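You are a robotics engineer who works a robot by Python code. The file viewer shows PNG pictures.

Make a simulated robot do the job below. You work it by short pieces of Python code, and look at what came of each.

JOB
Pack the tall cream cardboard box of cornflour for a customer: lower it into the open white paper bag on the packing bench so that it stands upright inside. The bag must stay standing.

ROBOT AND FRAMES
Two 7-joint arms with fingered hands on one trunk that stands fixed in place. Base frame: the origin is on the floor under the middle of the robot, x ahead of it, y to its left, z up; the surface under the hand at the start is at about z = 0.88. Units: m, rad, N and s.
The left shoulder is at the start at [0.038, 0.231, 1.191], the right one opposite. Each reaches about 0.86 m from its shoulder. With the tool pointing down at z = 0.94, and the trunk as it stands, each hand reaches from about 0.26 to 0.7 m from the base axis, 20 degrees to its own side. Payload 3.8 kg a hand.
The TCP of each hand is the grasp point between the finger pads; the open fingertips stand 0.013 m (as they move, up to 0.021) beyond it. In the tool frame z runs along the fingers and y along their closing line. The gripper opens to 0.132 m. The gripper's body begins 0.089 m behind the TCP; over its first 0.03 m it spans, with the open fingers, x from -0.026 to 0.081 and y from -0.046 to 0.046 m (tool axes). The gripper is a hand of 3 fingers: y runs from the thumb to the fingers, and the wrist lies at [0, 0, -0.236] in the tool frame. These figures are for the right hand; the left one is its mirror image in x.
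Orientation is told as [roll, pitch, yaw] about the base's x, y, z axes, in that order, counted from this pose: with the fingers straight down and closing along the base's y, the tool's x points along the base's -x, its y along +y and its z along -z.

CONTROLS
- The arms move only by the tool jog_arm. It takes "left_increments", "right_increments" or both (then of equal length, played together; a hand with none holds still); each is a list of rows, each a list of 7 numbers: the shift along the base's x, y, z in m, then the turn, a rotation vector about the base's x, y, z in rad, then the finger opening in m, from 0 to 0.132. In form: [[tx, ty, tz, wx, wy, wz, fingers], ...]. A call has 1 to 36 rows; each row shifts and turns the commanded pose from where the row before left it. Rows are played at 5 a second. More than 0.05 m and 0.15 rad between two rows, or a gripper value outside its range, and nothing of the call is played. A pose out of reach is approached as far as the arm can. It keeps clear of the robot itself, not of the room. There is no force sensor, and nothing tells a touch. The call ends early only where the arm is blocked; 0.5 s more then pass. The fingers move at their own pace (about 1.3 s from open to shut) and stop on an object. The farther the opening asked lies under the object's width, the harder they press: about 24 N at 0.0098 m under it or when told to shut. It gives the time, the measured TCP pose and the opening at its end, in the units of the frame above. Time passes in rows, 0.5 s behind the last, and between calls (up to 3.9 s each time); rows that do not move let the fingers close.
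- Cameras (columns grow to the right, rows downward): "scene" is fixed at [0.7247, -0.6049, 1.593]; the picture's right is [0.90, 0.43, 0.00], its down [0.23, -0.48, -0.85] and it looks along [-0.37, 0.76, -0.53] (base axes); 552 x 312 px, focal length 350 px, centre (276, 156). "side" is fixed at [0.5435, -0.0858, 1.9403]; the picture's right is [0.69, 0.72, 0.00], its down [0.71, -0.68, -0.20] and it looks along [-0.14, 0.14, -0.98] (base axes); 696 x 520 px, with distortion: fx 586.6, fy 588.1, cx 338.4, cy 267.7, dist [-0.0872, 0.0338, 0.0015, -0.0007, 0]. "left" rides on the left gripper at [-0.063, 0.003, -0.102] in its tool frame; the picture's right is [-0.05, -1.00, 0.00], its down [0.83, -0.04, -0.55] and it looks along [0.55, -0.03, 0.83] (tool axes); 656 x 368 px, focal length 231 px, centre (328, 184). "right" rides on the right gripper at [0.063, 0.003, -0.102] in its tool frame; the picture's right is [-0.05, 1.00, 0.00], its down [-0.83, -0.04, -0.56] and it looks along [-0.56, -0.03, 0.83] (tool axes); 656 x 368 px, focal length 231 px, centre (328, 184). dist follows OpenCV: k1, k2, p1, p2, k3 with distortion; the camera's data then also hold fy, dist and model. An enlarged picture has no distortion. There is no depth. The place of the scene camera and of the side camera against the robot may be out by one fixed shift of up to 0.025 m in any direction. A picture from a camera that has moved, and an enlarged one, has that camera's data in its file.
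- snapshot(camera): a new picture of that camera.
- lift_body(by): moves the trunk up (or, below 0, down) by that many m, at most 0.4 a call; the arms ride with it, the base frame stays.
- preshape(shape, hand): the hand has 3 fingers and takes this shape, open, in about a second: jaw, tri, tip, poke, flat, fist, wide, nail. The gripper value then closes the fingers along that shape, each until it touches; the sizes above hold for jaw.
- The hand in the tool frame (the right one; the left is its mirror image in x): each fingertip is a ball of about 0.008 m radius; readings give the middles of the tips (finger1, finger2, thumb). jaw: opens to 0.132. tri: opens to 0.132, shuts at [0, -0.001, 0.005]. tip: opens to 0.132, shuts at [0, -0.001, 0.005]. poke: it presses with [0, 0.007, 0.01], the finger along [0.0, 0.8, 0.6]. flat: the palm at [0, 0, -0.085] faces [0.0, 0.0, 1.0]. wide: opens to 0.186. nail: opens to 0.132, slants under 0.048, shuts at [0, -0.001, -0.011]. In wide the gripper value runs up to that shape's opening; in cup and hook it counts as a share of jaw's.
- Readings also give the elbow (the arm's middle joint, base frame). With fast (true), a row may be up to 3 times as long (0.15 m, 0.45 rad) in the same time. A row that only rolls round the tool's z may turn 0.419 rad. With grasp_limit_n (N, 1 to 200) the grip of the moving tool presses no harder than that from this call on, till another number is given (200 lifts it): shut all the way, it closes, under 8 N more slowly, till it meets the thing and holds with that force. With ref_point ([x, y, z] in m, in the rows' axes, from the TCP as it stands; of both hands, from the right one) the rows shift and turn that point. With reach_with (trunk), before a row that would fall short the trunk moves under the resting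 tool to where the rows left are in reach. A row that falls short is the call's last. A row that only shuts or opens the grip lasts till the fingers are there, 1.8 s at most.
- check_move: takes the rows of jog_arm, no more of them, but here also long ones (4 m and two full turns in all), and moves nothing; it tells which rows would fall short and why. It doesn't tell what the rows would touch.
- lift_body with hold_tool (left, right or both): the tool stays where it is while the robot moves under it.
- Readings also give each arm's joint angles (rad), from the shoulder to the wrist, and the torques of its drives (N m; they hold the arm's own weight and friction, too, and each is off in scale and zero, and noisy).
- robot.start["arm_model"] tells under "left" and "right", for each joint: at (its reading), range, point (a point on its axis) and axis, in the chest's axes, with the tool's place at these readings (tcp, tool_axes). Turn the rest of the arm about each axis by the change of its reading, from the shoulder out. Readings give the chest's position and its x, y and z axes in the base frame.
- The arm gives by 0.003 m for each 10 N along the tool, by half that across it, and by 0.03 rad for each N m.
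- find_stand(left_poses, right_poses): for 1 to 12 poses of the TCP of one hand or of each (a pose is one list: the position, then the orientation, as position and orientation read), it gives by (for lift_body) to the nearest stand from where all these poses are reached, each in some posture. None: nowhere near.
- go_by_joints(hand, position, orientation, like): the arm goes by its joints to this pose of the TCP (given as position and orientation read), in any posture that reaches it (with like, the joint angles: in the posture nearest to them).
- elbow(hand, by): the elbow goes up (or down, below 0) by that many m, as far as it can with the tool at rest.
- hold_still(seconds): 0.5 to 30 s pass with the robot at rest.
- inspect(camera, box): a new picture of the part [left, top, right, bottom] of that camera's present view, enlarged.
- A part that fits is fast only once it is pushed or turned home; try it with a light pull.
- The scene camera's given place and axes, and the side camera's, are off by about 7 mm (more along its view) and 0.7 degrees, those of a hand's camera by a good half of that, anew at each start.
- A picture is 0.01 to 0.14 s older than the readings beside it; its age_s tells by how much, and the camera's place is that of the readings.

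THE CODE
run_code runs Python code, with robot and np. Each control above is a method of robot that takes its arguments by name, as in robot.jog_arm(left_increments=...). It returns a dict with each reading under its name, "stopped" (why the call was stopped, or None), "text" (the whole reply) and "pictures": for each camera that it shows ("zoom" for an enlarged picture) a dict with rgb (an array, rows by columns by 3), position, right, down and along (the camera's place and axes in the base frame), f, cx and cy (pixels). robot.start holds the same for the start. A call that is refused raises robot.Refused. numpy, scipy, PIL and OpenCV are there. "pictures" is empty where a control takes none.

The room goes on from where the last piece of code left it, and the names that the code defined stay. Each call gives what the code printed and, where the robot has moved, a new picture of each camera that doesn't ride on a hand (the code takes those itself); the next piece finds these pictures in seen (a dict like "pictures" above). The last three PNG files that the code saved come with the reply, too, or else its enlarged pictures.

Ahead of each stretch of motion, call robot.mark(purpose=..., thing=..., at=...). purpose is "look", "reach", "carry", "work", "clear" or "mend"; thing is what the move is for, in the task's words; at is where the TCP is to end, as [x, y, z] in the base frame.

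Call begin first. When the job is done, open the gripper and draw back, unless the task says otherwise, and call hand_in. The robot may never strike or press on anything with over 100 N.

Request:
begin()

```text
The code runs in /workdir/runs/start0.
t: 0.0
left_position: [0.2885, 0.0955, 1.386]
left_orientation: [-0.001, 0.001, -0.002]
left_width: 0.1315
left_shape: jaw
left_fingertips: [[-0.0128, 0.0738, 0.0046], [0.0114, 0.0739, 0.0052], [0.0008, -0.0751, 0.0047]]
left_joint angles: [2.943, 0.981, -1.686, 1.377, -0.529, 2.011, -0.429]
left_joint torques: [7.18, 0.21, 2.65, -2.34, -0.06, -0.15, -0.02]
left_elbow: [0.1658, 0.3248, 1.4735]
right_position: [0.3561, -0.1089, 1.3431]
right_orientation: [0.002, -0.002, -0.003]
right_width: 0.1318
right_shape: jaw
right_fingertips: [[0.0116, 0.0738, 0.0049], [-0.0118, 0.0743, 0.005], [-0.0002, -0.075, 0.0034]]
right_joint angles: [2.669, 0.995, -1.477, 1.384, -0.747, 2.011, 2.705]
right_joint torques: [10.28, 0.16, 3.05, -3.46, 0.08, 0.1, 0.07]
right_elbow: [0.2258, -0.3327, 1.4323]
trunk travel left (down, up): [-0.454, 0.027]
chest position: [0.0046, -0.0005, 1.1596]
chest axes: [[0.9697, 0.0, -0.2444], [0.0, 1.0, 0.0], [0.2444, 0.0, 0.9697]]
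at 0 s; pictures: scene, side
```

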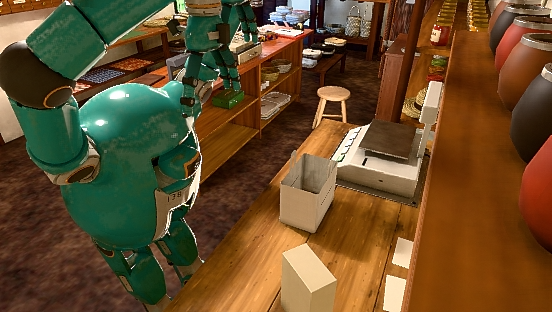

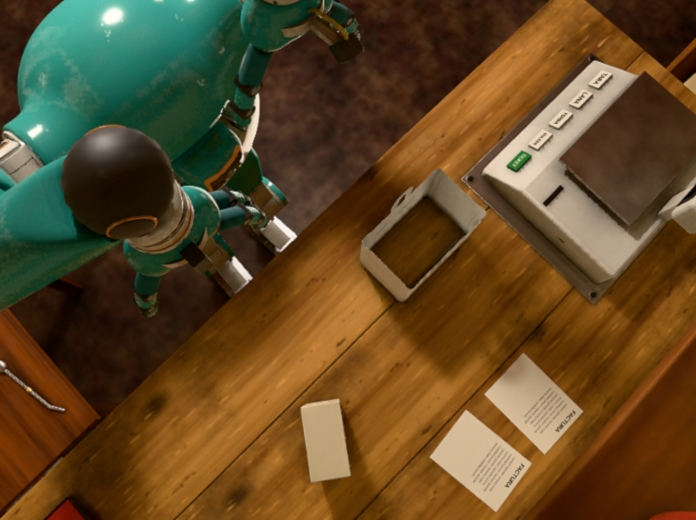

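```python
import json
from PIL import Image
print(robot.start.keys())
for k,v in robot.start['pictures'].items():
    print(k,{a:(b if a!='rgb' else b.shape) for a,b in v.items()})
print(robot.start['arm_model'])
Z={}
Z['side_bag']=robot.inspect(camera='side',box=[345,155,505,315])
Z['side_box']=robot.inspect(camera='side',box=[270,380,390,500])
Z['scene_bag']=robot.inspect(camera='scene',box=[255,140,360,245])
for k,v in Z.items():
    p=v['pictures']['zoom']
    print(k,{a:(b if a!='rgb' else b.shape) for a,b in p.items()})
    Image.fromarray(p['rgb']).save(k+'.png')
```

```text
dict_keys(['stopped', 'text', 't', 'left_position', 'left_orientation', 'left_width', 'left_shape', 'left_fingertips', 'left_joint angles', 'left_joint torques', 'left_elbow', 'right_position', 'right_orientation', 'right_width', 'right_shape', 'right_fingertips', 'right_joint angles', 'right_joint torques', 'right_elbow', 'trunk travel left (down, up)', 'chest position', 'chest axes', 'pictures', 'arm_model'])
scene {'position': array([ 0.7247, -0.6049,  1.593 ]), 'right': array([0.9019, 0.4319, 0.    ]), 'down': array([ 0.2307, -0.4817, -0.8455]), 'along': array([-0.3652,  0.7625, -0.534 ]), 'f': 350.0, 'cx': 276.0, 'cy': 156.0, 'age_s': 0.094, 'rgb': (312, 552, 3)}
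right {'position': array([ 0.2932, -0.1059,  1.4449]), 'right': array([ 5.340e-02,  9.986e-01, -2.000e-04]), 'down': array([ 0.8303, -0.0443,  0.5556]), 'along': array([ 0.5548, -0.0299, -0.8314]), 'f': 231.2, 'cx': 328.0, 'cy': 184.0, 'age_s': 0.037, 'rgb': (368, 656, 3)}
left {'position': array([0.3521, 0.1001, 1.4883]), 'right': array([ 5.190e-02, -9.986e-01,  1.000e-04]), 'down': array([-0.8306, -0.043 ,  0.5552]), 'along': array([-0.5545, -0.0289, -0.8317]), 'f': 231.2, 'cx': 328.0, 'cy': 184.0, 'age_s': 0.048, 'rgb': (368, 656, 3)}
side {'position': array([ 0.5435, -0.0858,  1.9403]), 'right': array([0.6943, 0.7197, 0.    ]), 'down': array([ 0.7059, -0.6809, -0.1951]), 'along': array([-0.1404,  0.1355, -0.9808]), 'f': 586.6, 'cx': 338.4, 'cy': 267.7, 'fy': 588.1, 'dist': array([-0.0872,  0.0338,  0.0015, -0.0007,  0.    ]), 'model': 'radial', 'age_s': 0.071, 'rgb': (520, 696, 3)}
{'left': {'at': [2.94297, 0.9814, -1.68599, 1.37794, -0.52883, 2.00992, -0.429], 'range': [[-1.15192, 2.96706], [-0.40143, 2.56563], [-2.56563, 2.56563], [0.03491, 2.51327], [-2.86234, 2.86234], [-2.00713, 2.00713], [-3.00197, 3.00197]], 'point': [[0.02, 0.1739, 0.0], [0.024, 0.231, 0.0386], [0.0389, 0.2674, 0.1269], [0.0804, 0.3255, 0.3431], [0.1084, 0.2633, 0.4158], [0.1613, 0.0968, 0.518], [0.1748, 0.0968, 0.4647]], 'axis': [[0.0, -0.9553, -0.2955], [-0.9803, -0.0583, 0.1886], [-0.1533, -0.3768, -0.9135], [0.9595, 0.1642, -0.2288], [-0.2612, 0.8225, -0.5053], [0.8815, 0.4165, 0.2222], [-0.2449, 0.0009, 0.9696]], 'slides': [False, False, False, False, False, False, False], 'tcp': [0.2192, 0.0966, 0.2889], 'tool_axes': [[-0.9696, -0.0006, -0.2449], [-0.0004, 1.0, -0.001], [0.2449, -0.0009, -0.9696]]}, 'right': {'at': [2.66913, 0.99397, -1.47655, 1.38335, -0.74665, 2.00992, 2.70491], 'range':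 [[-1.15192, 2.96706], [-0.40143, 2.56563], [-2.56563, 2.56563], [0.03491, 2.51327], [-2.86234, 2.86234], [-2.00713, 2.00713], [-3.00197, 3.00197]], 'point': [[0.02, -0.1739, 0.0], [0.0293, -0.2315, 0.0368], [0.0631, -0.2711, 0.1184], [0.1482, -0.3364, 0.3191], [0.1827, -0.2753, 0.39], [0.2368, -0.1095, 0.4927], [0.2503, -0.1094, 0.4393]], 'axis': [[0.0, -0.9553, 0.2955], [0.8904, -0.1345, -0.4348], [0.3498, -0.4088, 0.8429], [-0.9139, 0.0489, 0.403], [0.2676, 0.8192, 0.5073], [-0.8781, 0.424, -0.2215], [0.2452, 0.0013, -0.9695]], 'slides': [False, False, False, False, False, False, False], 'tcp': [0.2948, -0.1092, 0.2635], 'tool_axes': [[-0.9695, 0.0013, -0.2452], [0.0009, 1.0, 0.0016], [0.2452, 0.0013, -0.9695]]}}
side_bag {'position': array([ 0.5435, -0.0858,  1.9403]), 'right': array([0.6943, 0.7197, 0.    ]), 'down': array([ 0.7059, -0.6809, -0.1951]), 'along': array([-0.1404,  0.1355, -0.9808]), 'f': 1882.6, 'cx': 66.9, 'cy': 364.9, 'age_s': 0.071, 'rgb': (517, 696, 3)}
side_box {'position': array([ 0.5435, -0.0858,  1.9403]), 'right': array([0.6943, 0.7197, 0.    ]), 'down': array([ 0.7059, -0.6809, -0.1951]), 'along': array([-0.1404,  0.1355, -0.9808]), 'f': 2480.8, 'cx': 383.6, 'cy': -474.8, 'age_s': 0.071, 'rgb': (517, 696, 3)}
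scene_bag {'position': array([ 0.7247, -0.6049,  1.593 ]), 'right': array([0.9019, 0.4319, 0.    ]), 'down': array([ 0.2307, -0.4817, -0.8455]), 'along': array([-0.3652,  0.7625, -0.534 ]), 'f': 1040.1, 'cx': 182.4, 'cy': 47.5, 'age_s': 0.094, 'rgb': (312, 552, 3)}
at 0 s; pictures: side_bag.png, side_box.png, scene_bag.png
```

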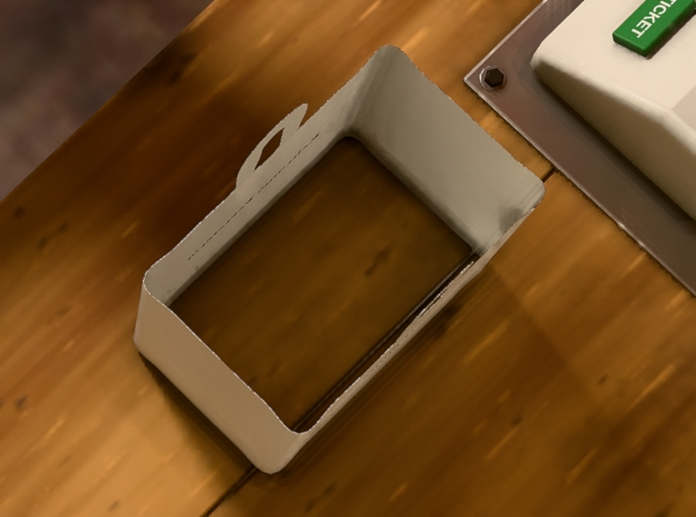

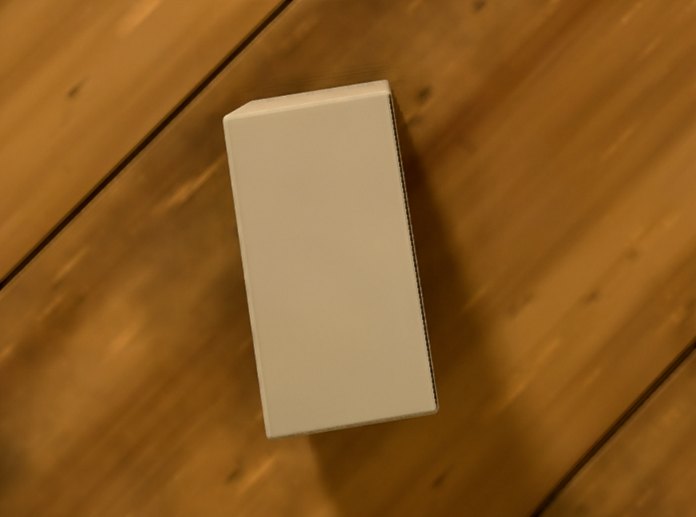

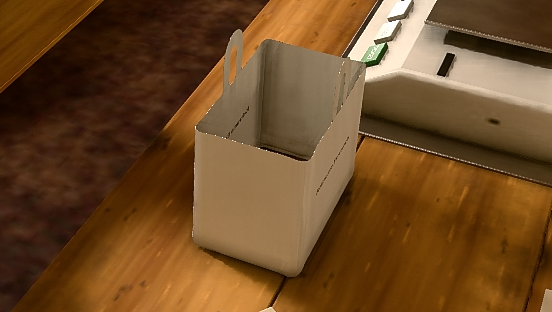

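```python
Z['scene_box']=robot.inspect(camera='scene',box=[255,235,365,312])
Z['scene_bag2']=robot.inspect(camera='scene',box=[260,143,370,205])
Z['right0']=robot.snapshot(camera='right')
p=Z['scene_box']['pictures']['zoom']; print({a:(b if a!='rgb' else b.shape) for a,b in p.items()})
Image.fromarray(p['rgb']).resize((1104,624),Image.LANCZOS).save('scene_box.png')
p=Z['scene_bag2']['pictures']['zoom']; print({a:(b if a!='rgb' else b.shape) for a,b in p.items()})
Image.fromarray(p['rgb']).resize((1104,624),Image.LANCZOS).save('scene_bag2.png')
p=Z['right0']['pictures']['right']; print({a:(b if a!='rgb' else b.shape) for a,b in p.items()})
Image.fromarray(p['rgb']).resize((1312,736),Image.LANCZOS).save('right0.png')
```

```text
{'position': array([ 0.7247, -0.6049,  1.593 ]), 'right': array([0.9019, 0.4319, 0.    ]), 'down': array([ 0.2307, -0.4817, -0.8455]), 'along': array([-0.3652,  0.7625, -0.534 ]), 'f': 1418.3, 'cx': 138.2, 'cy': -320.1, 'age_s': 0.094, 'rgb': (312, 552, 3)}
{'position': array([ 0.7247, -0.6049,  1.593 ]), 'right': array([0.9019, 0.4319, 0.    ]), 'down': array([ 0.2307, -0.4817, -0.8455]), 'along': array([-0.3652,  0.7625, -0.534 ]), 'f': 1756.5, 'cx': 80.3, 'cy': 65.7, 'age_s': 0.094, 'rgb': (312, 552, 3)}
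{'position': array([ 0.2932, -0.1059,  1.4449]), 'right': array([ 5.340e-02,  9.986e-01, -2.000e-04]), 'down': array([ 0.8303, -0.0443,  0.5556]), 'along': array([ 0.5548, -0.0299, -0.8314]), 'f': 231.2, 'cx': 328.0, 'cy': 184.0, 'age_s': 0.037, 'rgb': (368, 656, 3)}
at 0 s; pictures: scene_box.png, scene_bag2.png, right0.png
```

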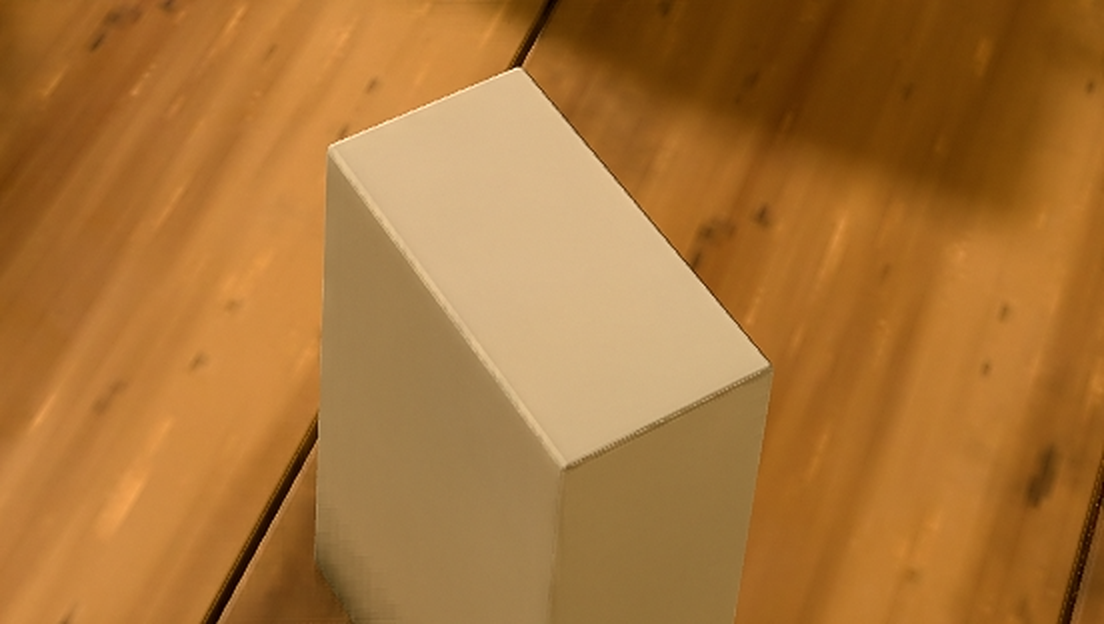

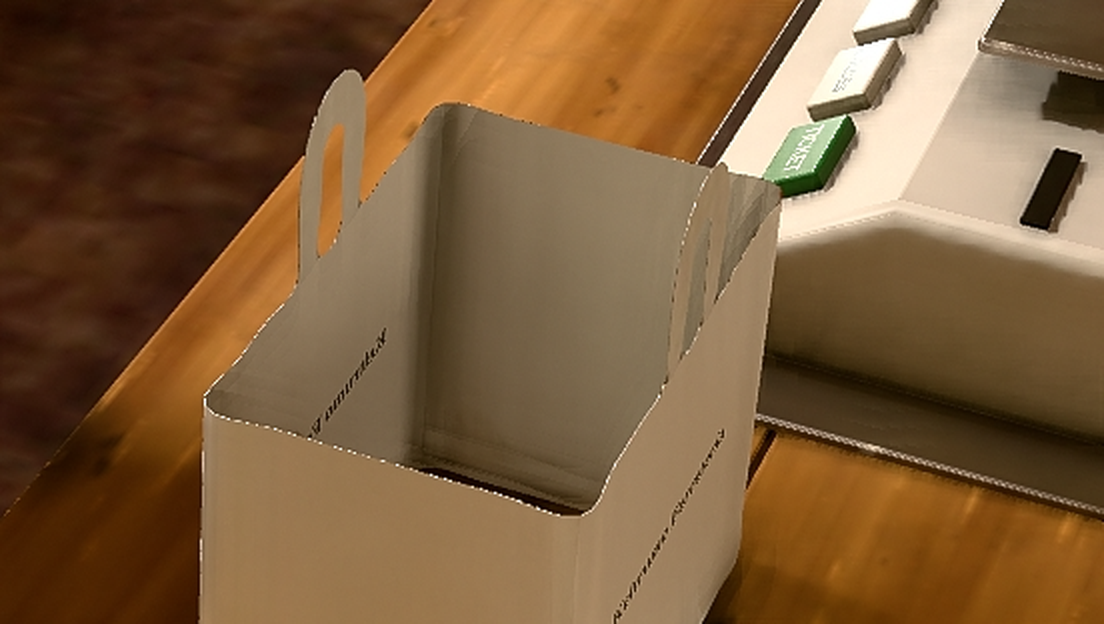

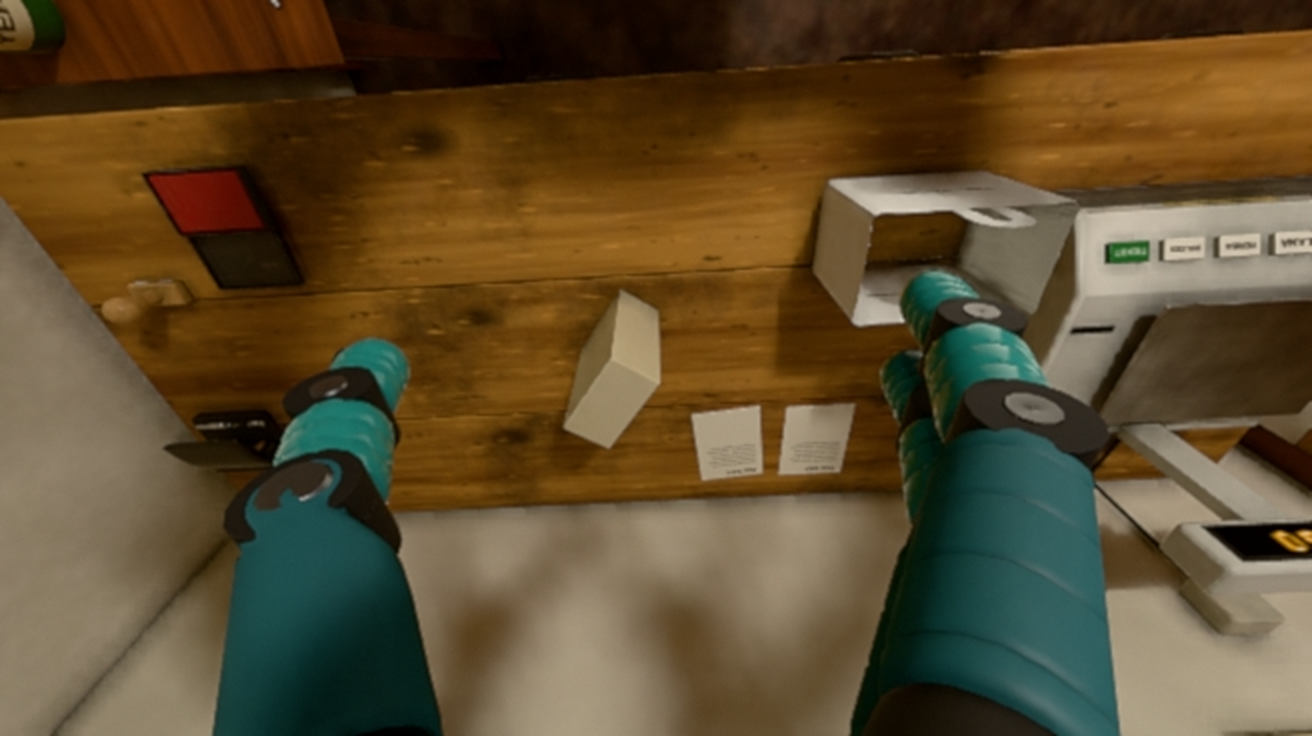

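```python
Z['r_box']=robot.inspect(camera='right',box=[250,135,365,235])
Z['r_bag']=robot.inspect(camera='right',box=[395,75,555,175])
for k in ['r_box','r_bag']:
    p=Z[k]['pictures']['zoom']; print({a:(b if a!='rgb' else b.shape) for a,b in p.items()})
    Image.fromarray(p['rgb']).resize((1312,736),Image.LANCZOS).save(k+'.png')
```

```text
{'position': array([ 0.2932, -0.1059,  1.4449]), 'right': array([ 5.340e-02,  9.986e-01, -2.000e-04]), 'down': array([ 0.8303, -0.0443,  0.5556]), 'along': array([ 0.5548, -0.0299, -0.8314]), 'f': 850.7, 'cx': 403.4, 'cy': 180.3, 'age_s': 0.037, 'rgb': (368, 656, 3)}
{'position': array([ 0.2932, -0.1059,  1.4449]), 'right': array([ 5.340e-02,  9.986e-01, -2.000e-04]), 'down': array([ 0.8303, -0.0443,  0.5556]), 'along': array([ 0.5548, -0.0299, -0.8314]), 'f': 850.7, 'cx': -213.0, 'cy': 401.1, 'age_s': 0.037, 'rgb': (368, 656, 3)}
at 0 s; pictures: r_box.png, r_bag.png
```

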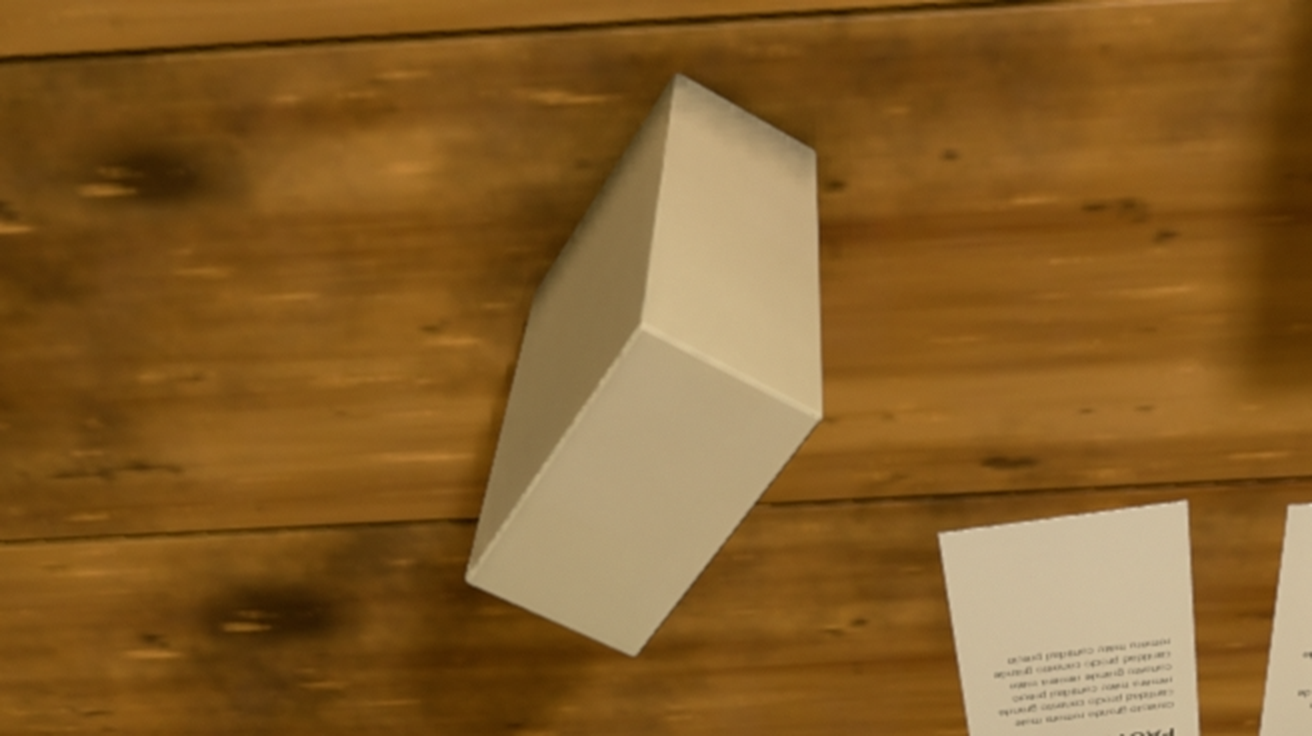

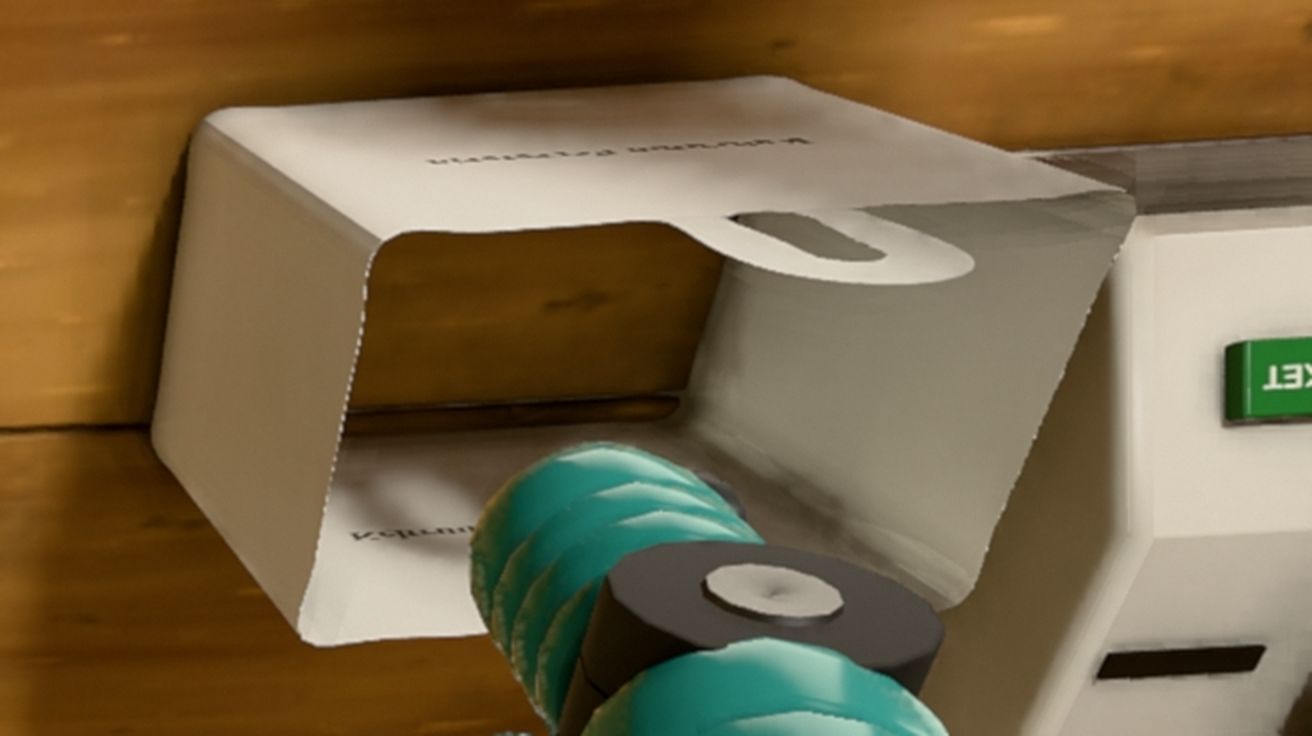

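```python
from scipy.spatial.transform import Rotation as Rot
from scipy.optimize import least_squares
def pic(k):
    ps=Z[k]['pictures']; return ps['zoom'] if 'zoom' in ps else list(ps.values())[0]
def ray(p,u,v):
    d=p['along']+p['right']*(u-p['cx'])/p['f']+p['down']*(v-p['cy'])/p['f']
    return np.array(p['position']),d/np.linalg.norm(d)
def tri(rs):
    A=np.zeros((3,3));b=np.zeros(3)
    for o,d in rs:
        M=np.eye(3)-np.outer(d,d);A+=M;b+=M@o
    x=np.linalg.solve(A,b)
    return x,[round(float(np.linalg.norm(np.cross(x-o,d))),4) for o,d in rs]
def onz(p,u,v,z):
    o,d=ray(p,u,v); return o+d*(z-o[2])/d[2]
obs={
'A':[('side_box',224,119,1),('scene_box',328,148,2),('r_box',645,326,2)],
'B':[('side_box',389,93,1),('scene_box',520,66,2),('r_box',823,416,2)],
'C':[('side_box',438,412,1),('scene_box',772,367,2),('r_box',636,657,2)],
'D':[('side_box',267,438,1),('scene_box',565,468,2),('r_box',466,580,2)],
'A0':[('side_box',252,100,1),('scene_box',317,565,2),('r_box',679,73,2)],
'B0':[('side_box',387,80,1),('r_box',816,152,2)],
'P1':[('side_bag',143,280,1),('scene_bag2',203,405,2),('r_bag',382,238,2)],
'P2':[('side_bag',390,43,1),('scene_bag2',445,101,2),('r_bag',1135,195,2)],
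'P3':[('side_bag',546,187,1),('scene_bag2',782,188,2),('r_bag',965,600,2)],
'P4':[('side_bag',299,435,1),('scene_bag2',585,517,2),('r_bag',303,643,2)],
'P10':[('side_bag',135,345,1),('scene_bag',193,241,1),('r_bag',205,118,2)],
'P40':[('side_bag',270,474,1),('scene_bag',295,277,1),('r_bag',153,442,2)],
'H1':[('side_bag',305,104,1),('scene_bag2',350,70,2),('r_bag',970,270,2)],
}
X={}
for n,l in obs.items():
    rs=[ray(pic(k),u/s,v/s) for k,u,v,s in l]
    x,e=tri(rs);X[n]=x
    print(n,x.round(4),e, ' side+right', tri([rs[0],rs[-1]])[0].round(4), ' side+scene', tri(rs[:2])[0].round(4))
```

```text
A [ 0.5302 -0.1577  1.0608] [0.0088, 0.0062, 0.0065]  side+right [ 0.5292 -0.1544  1.0724]  side+scene [ 0.526  -0.1514  1.0466]
B [ 0.5629 -0.1112  1.0598] [0.0093, 0.0065, 0.0069]  side+right [ 0.5627 -0.1089  1.0685]  side+scene [ 0.5593 -0.1036  1.0455]
C [ 0.6486 -0.1725  1.0614] [0.0097, 0.0074, 0.0069]  side+right [ 0.6481 -0.1692  1.0697]  side+scene [ 0.6469 -0.1657  1.0458]
D [ 0.6151 -0.219   1.0624] [0.009, 0.0063, 0.0063]  side+right [ 0.6137 -0.2151  1.0718]  side+scene [ 0.613  -0.2134  1.0477]
A0 [ 0.5302 -0.1581  0.8963] [0.0108, 0.0074, 0.0079]  side+right [ 0.529  -0.154   0.9145]  side+scene [ 0.5249 -0.1503  0.8756]
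B0 [ 0.5619 -0.1094  0.9117] [0.0078, 0.0078]  side+right [ 0.5619 -0.1094  0.9117]  side+scene [ 0.5619 -0.1094  0.9117]
P1 [0.4113 0.088  1.0284] [0.0096, 0.0057, 0.0089]  side+right [0.4134 0.0887 1.0328]  side+scene [0.4036 0.099  1.0155]
P2 [0.4105 0.2681 1.0241] [0.0093, 0.0065, 0.0098]  side+right [0.4131 0.2695 1.026 ]  side+scene [0.402  0.2816 1.0111]
P3 [0.5183 0.2688 1.0244] [0.0099, 0.0077, 0.0097]  side+right [0.5202 0.2687 1.0304]  side+scene [0.5114 0.2844 1.0078]
P4 [0.5201 0.0875 1.0301] [0.0101, 0.0068, 0.0089]  side+right [0.5208 0.0876 1.0385]  side+scene [0.5141 0.0997 1.0141]
P10 [0.4129 0.0859 0.8935] [0.0087, 0.0071, 0.0076]  side+right [0.4158 0.0875 0.8959]  side+scene [0.4062 0.0953 0.8799]
P40 [0.5184 0.0869 0.8907] [0.0109, 0.0074, 0.0092]  side+right [0.5208 0.0882 0.8952]  side+scene [0.5126 0.0995 0.8727]
H1 [0.4097 0.1953 1.0749] [0.0098, 0.008, 0.0098]  side+right [0.4132 0.1982 1.0749]  side+scene [0.4011 0.2081 1.0624]
at 0 s; pictures: none, as the robot has not moved
```

```python
R0=np.diag([-1.,1.,-1.])
def Rtool(o): return Rot.from_euler('xyz',o).as_matrix()@R0
def tips(r,h):
    return np.array(r[h+'_position'])+np.array(r[h+'_fingertips'])@Rtool(r[h+'_orientation']).T
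def proj(p,x):
    d=np.array(x)-p['position']; z=d@p['along']
    return np.array([p['cx']+p['f']*(d@p['right'])/z,p['cy']+p['f']*(d@p['down'])/z])
from PIL import ImageDraw
Z['side_h']=robot.inspect(camera='side',box=[120,220,270,330])
Z['side_hl']=robot.inspect(camera='side',box=[250,0,400,110])
Z['scene_h']=robot.inspect(camera='scene',box=[160,50,280,125])
for k in ['side_h','side_hl','scene_h']:
    p=pic(k); im=Image.fromarray(p['rgb']); im=im.resize((im.width*2,im.height*2),Image.LANCZOS); d=ImageDraw.Draw(im)
    for h in ['left','right']:
        for t in tips(robot.start,h):
            u,v=proj(p,t)*2; print(k,h,t.round(4),round(u),round(v)); d.ellipse([u-3,v-3,u+3,v+3],outline='red')
    im.save(k+'.png')
```

```text
side_h left [0.3014 0.1693 1.3813] 2151 -1593
side_h left [0.2772 0.1694 1.3807] 2007 -1727
side_h left [0.2875 0.0204 1.3814] 1111 -837
side_h right [ 0.3447 -0.0351  1.3383] 1148 -41
side_h right [ 0.3681 -0.0346  1.3383] 1286 97
side_h right [ 0.3561 -0.1839  1.3396] 232 911
side_hl left [0.3014 0.1693 1.3813] 952 442
side_hl left [0.2772 0.1694 1.3807] 809 308
side_hl left [0.2875 0.0204 1.3814] -80 1192
side_hl right [ 0.3447 -0.0351  1.3383] -43 1981
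side_hl right [ 0.3681 -0.0346  1.3383] 94 2118
side_hl right [ 0.3561 -0.1839  1.3396] -951 2925
scene_h left [0.3014 0.1693 1.3813] 857 -108
scene_h left [0.2772 0.1694 1.3807] 786 -115
scene_h left [0.2875 0.0204 1.3814] 535 15
scene_h right [ 0.3447 -0.0351  1.3383] 621 279
scene_h right [ 0.3681 -0.0346  1.3383] 705 294
scene_h right [ 0.3561 -0.1839  1.3396] 276 520
at 0 s; pictures: side_h.png, side_hl.png, scene_h.png
```

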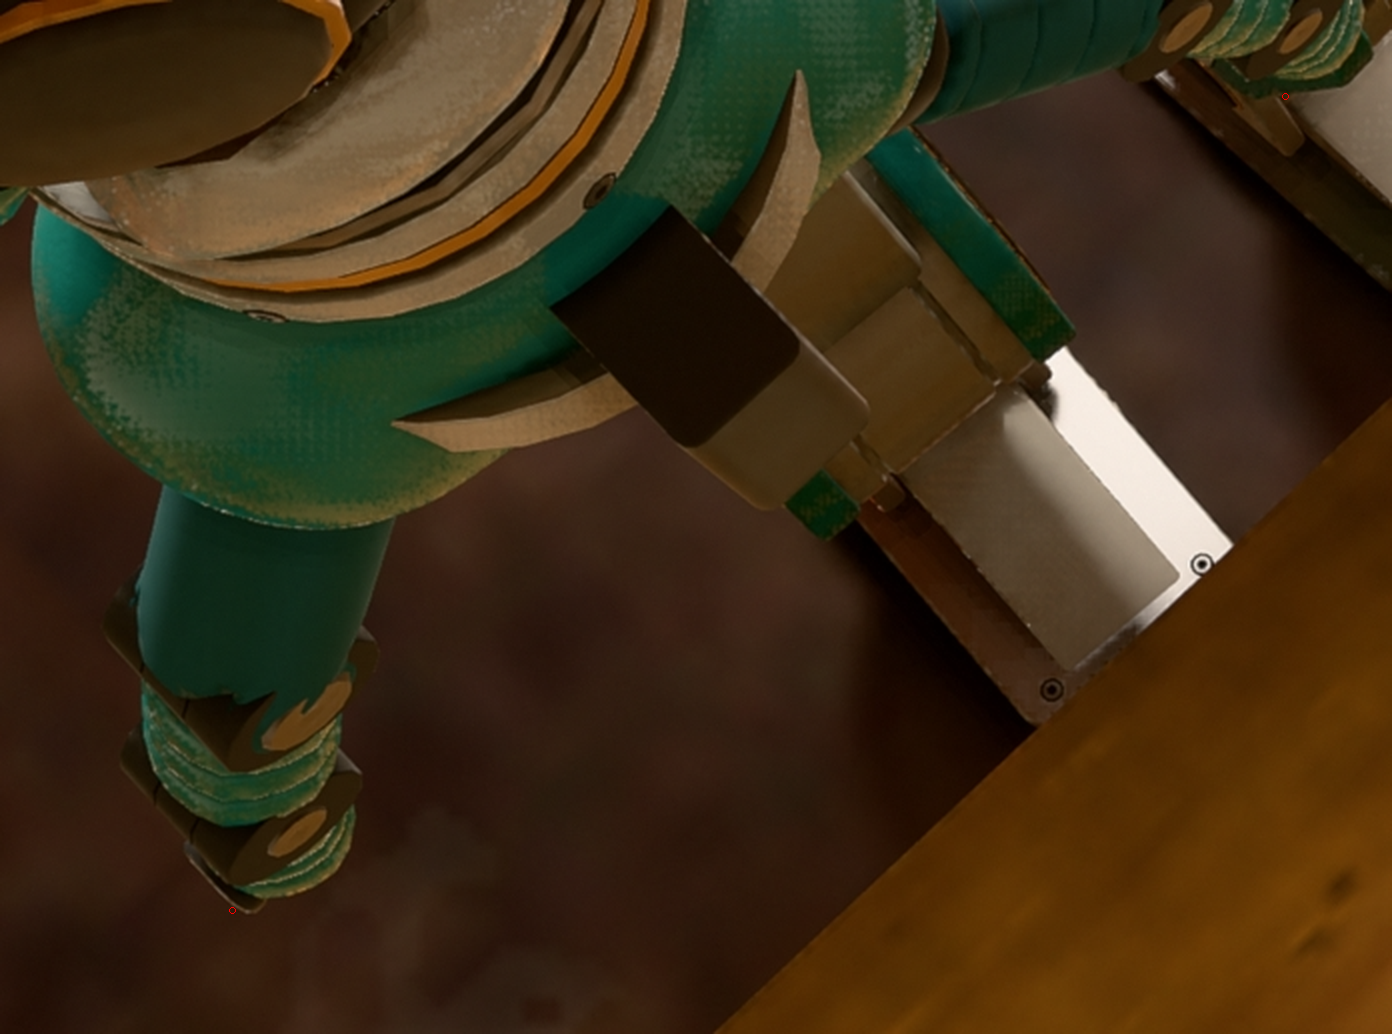

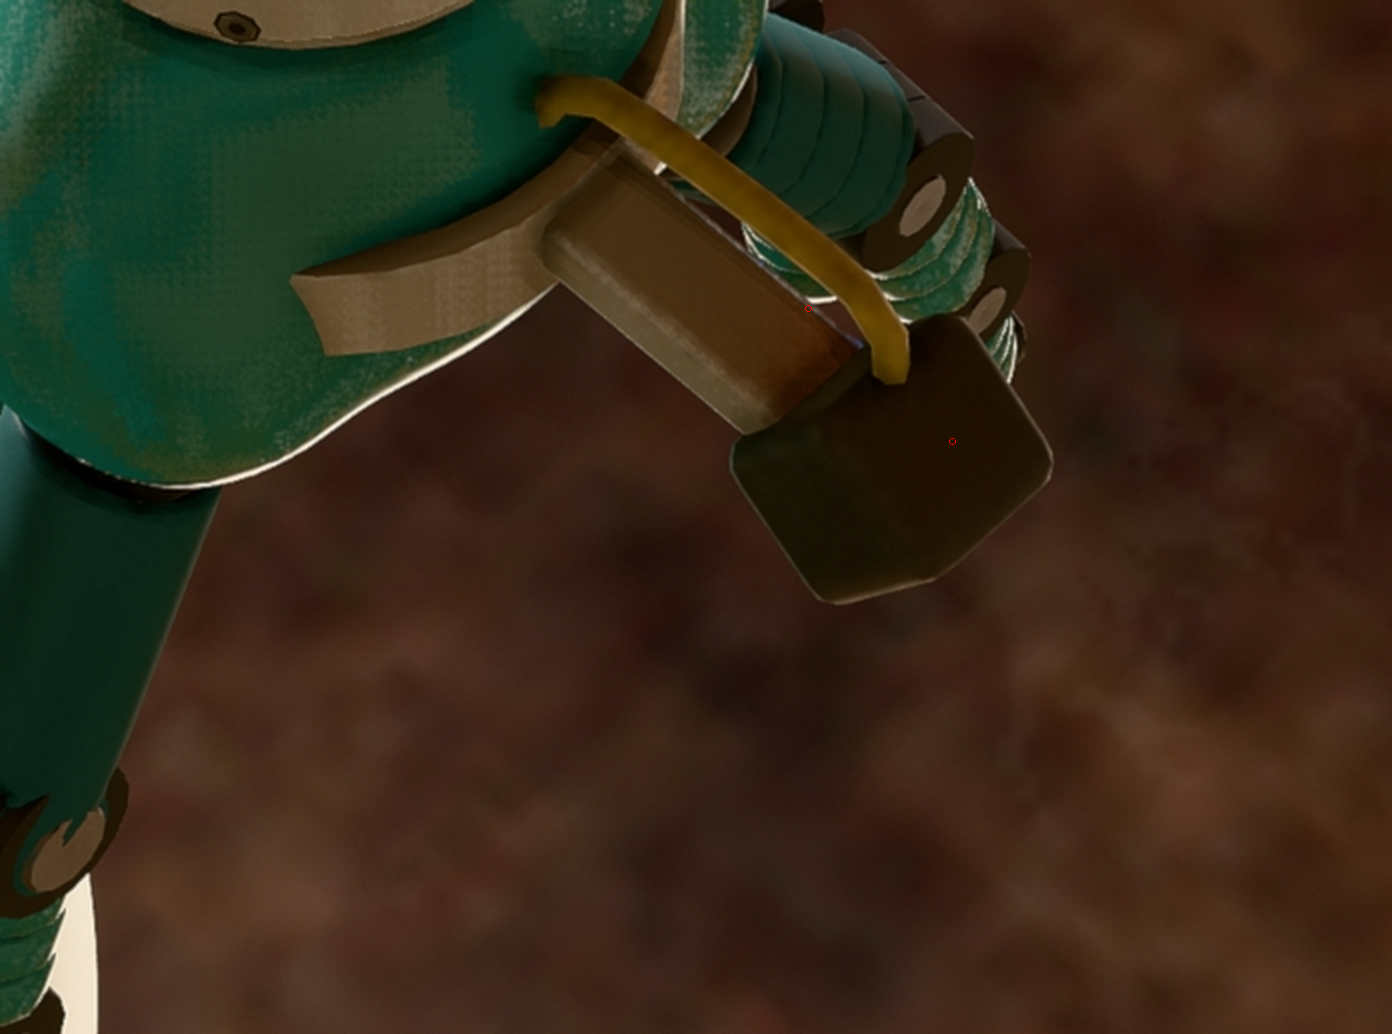

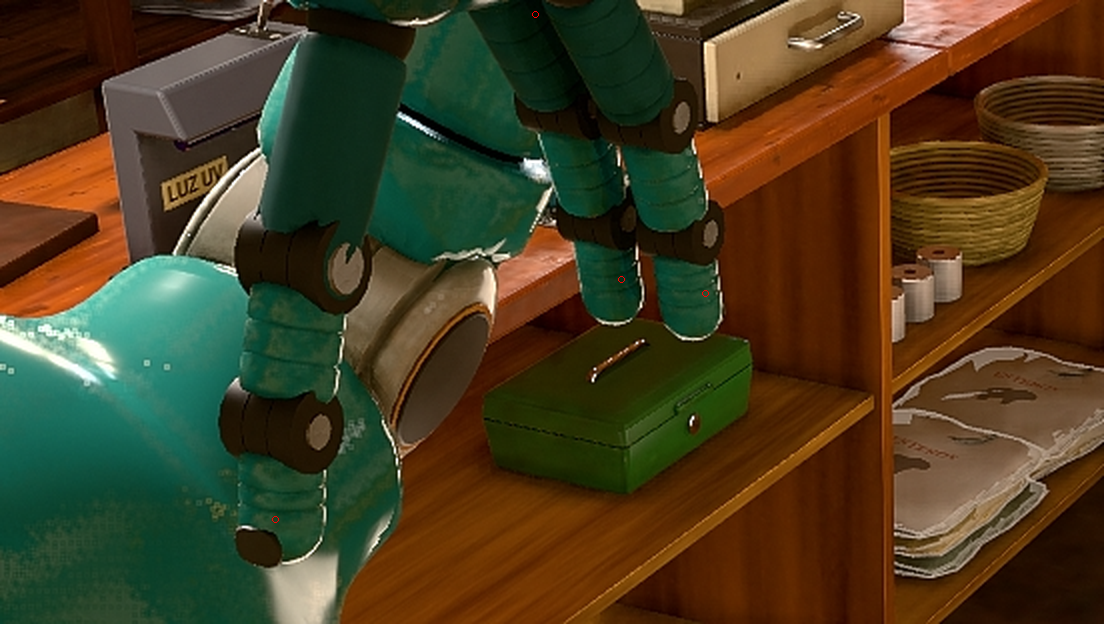

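```python
def camname(k):
    return 'side' if k.startswith('side') else 'scene' if k.startswith('scene') else 'right'
tp=tips(robot.start,'right')
known=[(tp[0],'scene_h',610,294,2,0.002),(tp[1],'scene_h',690,309,2,0.002),(tp[2],'scene_h',280,530,2,0.003),(tp[2],'side_h',285,835,2,0.003)]
def corr(p,c,cp):
    q=dict(p); t,w=cp[c]
    if c=='right':
        B=np.array([p['right'],p['down'],p['along']]).T
        t=B@t; w=B@w
    Rw=Rot.from_rotvec(w).as_matrix()
    q['position']=p['position']+t
    for a in ['right','down','along']: q[a]=Rw@p[a]
    return q
def boxpts(b):
    cx,cy,yaw,L,W,zt,z0=b
    e1=np.array([np.cos(yaw),np.sin(yaw),0]);e2=np.array([-np.sin(yaw),np.cos(yaw),0]);c=np.array([cx,cy,0])
    o={}
    for n,(s1,s2) in dict(A=(-1,-1),B=(-1,1),C=(1,1),D=(1,-1)).items():
        o[n]=c+e1*s1*L/2+e2*s2*W/2+[0,0,zt]; o[n+'0']=c+e1*s1*L/2+e2*s2*W/2+[0,0,z0]
    return o
free=[n for n in obs if n[0] in 'PH']
def unpack(x):
    sh=x[0:3]
    cp={'scene':(sh+x[3:6],x[6:9]),'side':(sh+x[9:12],x[12:15]),'right':(x[15:18],x[18:21])}
    P=boxpts(x[21:28])
    for i,n in enumerate(free): P[n]=x[28+3*i:31+3*i]
    return cp,P
def res(x):
    cp,P=unpack(x); r=[]
    r+=list(x[0:3]/0.012)+list(x[3:6]/0.005)+list(x[6:9]/0.008)+list(x[9:12]/0.005)+list(x[12:15]/0.008)+list(x[15:18]/0.003)+list(x[18:21]/0.005)
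    r.append((x[27]-0.88)/0.01)
    for n,l in obs.items():
        for k,u,v,s in l:
            p=corr(pic(k),camname(k),cp); dist=(P[n]-p['position'])@p['along']
            sg=0.0008 if n[0] in 'ABCD' else 0.002
            if n in('P10','P40','H1'): sg=0.004
            r+=list((proj(p,P[n])-np.array([u,v])/s)*dist/p['f']/sg)
    for X_,k,u,v,s,sg in known:
        p=corr(pic(k),camname(k),cp); dist=(X_-p['position'])@p['along']
        r+=list((proj(p,X_)-np.array([u,v])/s)*dist/p['f']/sg)
    return np.array(r)
x0=np.r_[np.zeros(21),0.59,-0.165,-0.62,0.105,0.057,1.06,0.89,np.concatenate([X[n] for n in free])]
sol=least_squares(res,x0,x_scale=0.01)
cp,P=unpack(sol.x)
cov=np.linalg.inv(sol.jac.T@sol.jac); sd=np.sqrt(np.diag(cov))
print('cost',sol.cost,len(sol.fun)); print(sol.x[:21].round(4)); print('box',sol.x[21:28].round(4),sd[21:28].round(4))
for n in free: print(n,P[n].round(4))
print(sol.fun.round(1))
```

```text
cost 8.186497869609816 106
[ 0.0057 -0.0089  0.0023  0.0033 -0.0015  0.0031  0.0073 -0.0032  0.0007
 -0.0023 -0.     -0.0027 -0.0035 -0.0008 -0.0055  0.0004 -0.0015 -0.0016
  0.0058  0.0035  0.0023]
box [ 0.5934 -0.1686 -0.621   0.1065  0.0574  1.0569  0.89  ] [0.0026 0.0022 0.0052 0.001  0.0007 0.0036 0.0053]
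P1 [0.4139 0.0852 1.0297]
P2 [0.4137 0.2631 1.0286]
P3 [0.5215 0.2654 1.0269]
P4 [0.5233 0.0853 1.0298]
P10 [0.4153 0.0839 0.8932]
P40 [0.5216 0.0851 0.8891]
H1 [0.4127 0.1908 1.0785]
[ 0.5 -0.7  0.2  0.7 -0.3  0.6  0.9 -0.4  0.1 -0.5 -0.  -0.5 -0.4 -0.1
 -0.7  0.1 -0.5 -0.5  1.2  0.7  0.5  1.   0.3 -0.2 -0.3 -0.3 -0.6 -0.1
 -0.3 -0.1  0.2 -0.1 -0.3  0.9 -0.8 -0.4  0.3  0.1 -0.3 -0.3  0.6  0.
 -0.1  0.6  0.5  0.1 -0.6  0.6  0.3 -0.3  0.2 -0.3  0.7 -0.2  0.3 -0.4
 -0.1  0.2 -0.2  0.1  0.3  0.1  0.   0.3 -0.2  0.2  0.3  0.1  0.4  0.1
 -0.2 -0.3 -0.2 -0.2  0.4  0.3 -0.3 -0.2 -0.  -0.2 -0.2 -0.6  0.1  0.1
 -0.3  0.3 -0.3 -0.1  0.1  0.2  0.2  0.2 -0.4  0.1  0.4  0.1  0.3 -0.1
  0.  -0.   0.3 -0.1 -0.7 -0.2 -0.2 -0.3]
at 0 s; pictures: none, as the robot has not moved
```

```python
def Rw(yaw,pitch): return Rot.from_euler('xyz',[0,pitch,yaw])
def rows_between(p0,r0,p1,r1,g,n=1):
    dp=(np.array(p1)-np.array(p0))/n; w=(r1*r0.inv()).as_rotvec()/n
    return [list(map(float,[*dp,*w,g])) for _ in range(n)]
ps=np.array(robot.start['right_position']); rs_=Rot.from_euler('xyz',robot.start['right_orientation'])
yawg=-0.621+np.pi/2
for pitch in [0,-0.2,-0.35,-0.5]:
    print('pitch',pitch,'tool z',(Rw(0,pitch).as_matrix()@R0)[:,2].round(2))
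    wp=[([0.593,-0.169,1.12],Rw(yawg,pitch)),([0.593,-0.169,1.035],Rw(yawg,pitch)),([0.593,-0.169,1.12],Rw(yawg,pitch)),([0.49,-0.02,1.24],Rw(0.2,pitch)),([0.468,0.175,1.24],Rw(0,pitch)),([0.468,0.175,1.035],Rw(0,pitch))]
    rows=[];p,r=ps,rs_
    for q,s in wp:
        rows+=rows_between(p,r,q,s,0.132);p,r=q,s
    try:
        o=robot.check_move(right_increments=rows); print(o['text'])
    except robot.Refused as e: print('ref',e)
    o=robot.find_stand(right_poses=[list(q)+list(map(float,s.as_euler('xyz'))) for q,s in wp]); print(o['text'])
```

```text
pitch 0 tool z [ 0.  0. -1.]
right hand would fall short: row 5, 6 (row 5: the arm would meet the other arm; short by 0.065 m and 0.07 rad; another posture of the arm reaches the last pose; with reach_with the robot looks for a place from which the rows are in reach)
right fingertips at the last pose, as now bent (base frame): [[0.455, 0.249, 1.03], [0.479, 0.249, 1.03], [0.468, 0.1, 1.031]]
by: None
pitch -0.2 tool z [ 0.2   0.   -0.98]
right hand would fall short: row 5 (row 5: the arm would meet the other arm; short by 0.019 m and 0.017 rad; another posture of the arm reaches the last pose; with reach_with the robot looks for a place from which the rows are in reach)
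right fingertips at the last pose, as now bent (base frame): [[0.457, 0.249, 1.027], [0.48, 0.249, 1.032], [0.469, 0.1, 1.031]]
by: None
pitch -0.35 tool z [ 0.34  0.   -0.94]
right hand would fall short: row 5 (row 5: the arm would meet the other arm; short by 0.057 m and 0.052 rad; another posture of the arm reaches the last pose; with reach_with the robot looks for a place from which the rows are in reach)
right fingertips at the last pose, as now bent (base frame): [[0.458, 0.249, 1.026], [0.48, 0.249, 1.034], [0.469, 0.1, 1.031]]
by: None
pitch -0.5 tool z [ 0.48  0.   -0.88]
right hand would fall short: row 5 (row 5: the arm would meet the other arm; short by 0.044 m and 0.052 rad; another posture of the arm reaches the last pose; with reach_with the robot looks for a place from which the rows are in reach)
right fingertips at the last pose, as now bent (base frame): [[0.459, 0.249, 1.025], [0.48, 0.249, 1.036], [0.47, 0.1, 1.031]]
by: 0.0
at 0 s; pictures: scene, side
```

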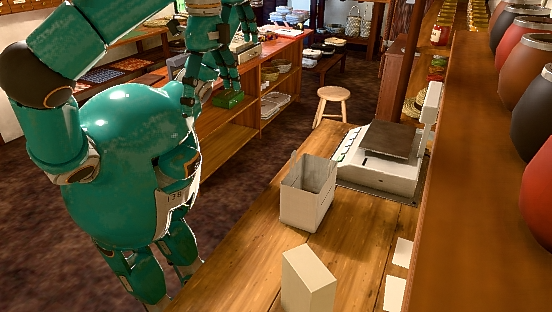

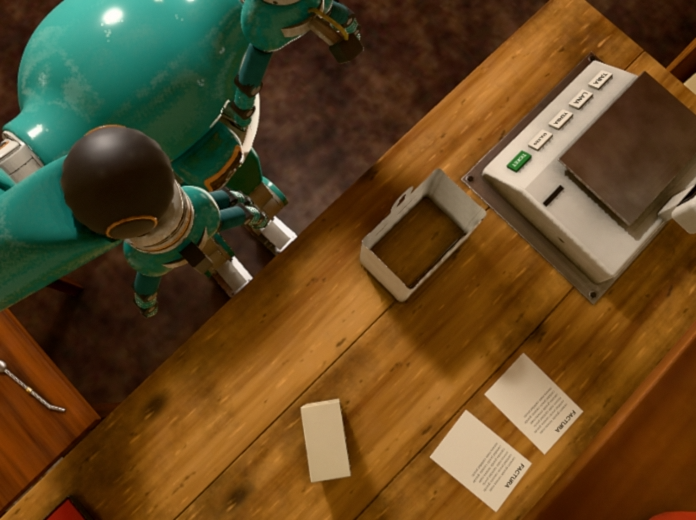

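```python
pl=np.array(robot.start['left_position'])
def check(wp,ldelta):
    rows=[];p,r=ps,rs_
    for q,s in wp:
        rows+=rows_between(p,r,q,s,0.132);p,r=q,s
    lrows=[[*ldelta,0,0,0,0.132]]+[[0,0,0,0,0,0,0.132]]*(len(rows)-1)
    try:
        o=robot.check_move(right_increments=rows,left_increments=lrows); print('  ',o['text'].split('\n')[0:2] if 'short' in o['text'] else o['text'].split('\n')[0])
    except robot.Refused as e: print('ref',e)
for pitch in [0,-0.2,-0.3,-0.4,-0.5]:
  for zt in [1.20,1.25]:
    print('pitch',pitch,zt)
    wp=[([0.593,-0.169,1.12],Rw(yawg,pitch)),([0.593,-0.169,1.035],Rw(yawg,pitch)),([0.593,-0.169,1.12],Rw(yawg,pitch)),([0.49,-0.02,zt],Rw(0.2,pitch)),([0.468,0.175,zt],Rw(0,pitch)),([0.468,0.175,1.035],Rw(0,pitch))]
    check(wp,[0.0,0.27,0.0])
```

```text
pitch 0 1.2
   ['left hand would fall short: row 1, 2, 3, 4, 5, 6 (row 1: joint 1, 6 at its end (1 is at the shoulder); short by 0.251 m and 0.0 rad; no clear posture reaches the last pose from here; it does with the tool turned by [0.192, 0.192, 0.0] rad about the base axes; with reach_with the robot looks for a place from which the rows are in reach)', 'right hand would fall short: row 5 (row 5: the arm is stretched; short by 0.027 m and 0.035 rad; another posture of the arm reaches the last pose; with reach_with the robot looks for a place from which the rows are in reach)']
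pitch 0 1.25
   ['left hand would fall short: row 1, 2, 3, 4, 5, 6 (row 1: joint 1, 6 at its end (1 is at the shoulder); short by 0.251 m and 0.0 rad; no clear posture reaches the last pose from here; it does with the tool turned by [0.192, 0.192, 0.0] rad about the base axes; with reach_with the robot looks for a place from which the rows are in reach)', 'right hand would fall short: row 5, 6 (row 5: joint 6 at its end (1 is at the shoulder); short by 0.074 m and 0.07 rad; another posture of the arm reaches the last pose; with reach_with the robot looks for a place from which the rows are in reach)']
pitch -0.2 1.2
   ['left hand would fall short: row 1, 2, 3, 4, 5, 6 (row 1: joint 1, 6 at its end (1 is at the shoulder); short by 0.251 m and 0.0 rad; no clear posture reaches the last pose from here; it does with the tool turned by [0.192, 0.192, 0.0] rad about the base axes; with reach_with the robot looks for a place from which the rows are in reach)', 'left fingertips at the last pose, as now bent (base frame): [[0.301, 0.441, 1.381], [0.277, 0.441, 1.381], [0.289, 0.292, 1.382]]']
pitch -0.2 1.25
   ['left hand would fall short: row 1, 2, 3, 4, 5, 6 (row 1: joint 1, 6 at its end (1 is at the shoulder); short by 0.251 m and 0.0 rad; no clear posture reaches the last pose from here; it does with the tool turned by [0.192, 0.192, 0.0] rad about the base axes; with reach_with the robot looks for a place from which the rows are in reach)', 'right hand would fall short: row 5 (row 5: the arm is stretched; short by 0.008 m and 0.0 rad; another posture of the arm reaches the last pose; with reach_with the robot looks for a place from which the rows are in reach)']
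pitch -0.3 1.2
   ['left hand would fall short: row 1, 2, 3, 4, 5, 6 (row 1: joint 1, 6 at its end (1 is at the shoulder); short by 0.251 m and 0.0 rad; no clear posture reaches the last pose from here; it does with the tool turned by [0.192, 0.192, 0.0] rad about the base axes; with reach_with the robot looks for a place from which the rows are in reach)', 'left fingertips at the last pose, as now bent (base frame): [[0.301, 0.441, 1.381], [0.277, 0.441, 1.381], [0.289, 0.292, 1.382]]']
pitch -0.3 1.25
   ['left hand would fall short: row 1, 2, 3, 4, 5, 6 (row 1: joint 1, 6 at its end (1 is at the shoulder); short by 0.251 m and 0.0 rad; no clear posture reaches the last pose from here; it does with the tool turned by [0.192, 0.192, 0.0] rad about the base axes; with reach_with the robot looks for a place from which the rows are in reach)', 'right hand would fall short: row 5 (row 5: the arm would meet the other arm; short by 0.01 m and 0.017 rad; another posture of the arm reaches the last pose; with reach_with the robot looks for a place from which the rows are in reach)']
pitch -0.4 1.2
   ['left hand would fall short: row 1, 2, 3, 4, 5, 6 (row 1: joint 1, 6 at its end (1 is at the shoulder); short by 0.251 m and 0.0 rad; no clear posture reaches the last pose from here; it does with the tool turned by [0.192, 0.192, 0.0] rad about the base axes; with reach_with the robot looks for a place from which the rows are in reach)', 'left fingertips at the last pose, as now bent (base frame): [[0.301, 0.441, 1.381], [0.277, 0.441, 1.381], [0.289, 0.292, 1.382]]']
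pitch -0.4 1.25
   ['left hand would fall short: row 1, 2, 3, 4, 5, 6 (row 1: joint 1, 6 at its end (1 is at the shoulder); short by 0.251 m and 0.0 rad; no clear posture reaches the last pose from here; it does with the tool turned by [0.192, 0.192, 0.0] rad about the base axes; with reach_with the robot looks for a place from which the rows are in reach)', 'right hand would fall short: row 5 (row 5: the arm would meet the other arm; short by 0.021 m and 0.017 rad; another posture of the arm reaches the last pose; with reach_with the robot looks for a place from which the rows are in reach)']
pitch -0.5 1.2
   ['left hand would fall short: row 1, 2, 3, 4, 5, 6 (row 1: joint 1, 6 at its end (1 is at the shoulder); short by 0.248 m and 0.0 rad; no clear posture reaches the last pose from here; it does with the tool turned by [0.192, 0.192, 0.0] rad about the base axes; with reach_with the robot looks for a place from which the rows are in reach)', 'right hand would fall short: row 6 (row 6: the arm would meet the other arm; short by 0.129 m and 0.0 rad; another posture of the arm reaches the last pose; with reach_with the robot looks for a place from which the rows are in reach)']
pitch -0.5 1.25
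   ['left hand would fall short: row 1, 2, 3, 4, 5, 6 (row 1: joint 1, 6 at its end (1 is at the shoulder); short by 0.248 m and 0.0 rad; no clear posture reaches the last pose from here; it does with the tool turned by [0.192, 0.192, 0.0] rad about the base axes; with reach_with the robot looks for a place from which the rows are in reach)', 'right hand would fall short: row 5 (row 5: the arm would meet the other arm; short by 0.018 m and 0.017 rad; another posture of the arm reaches the last pose; with reach_with the robot looks for a place from which the rows are in reach)']
at 0 s; pictures: scene, side
```

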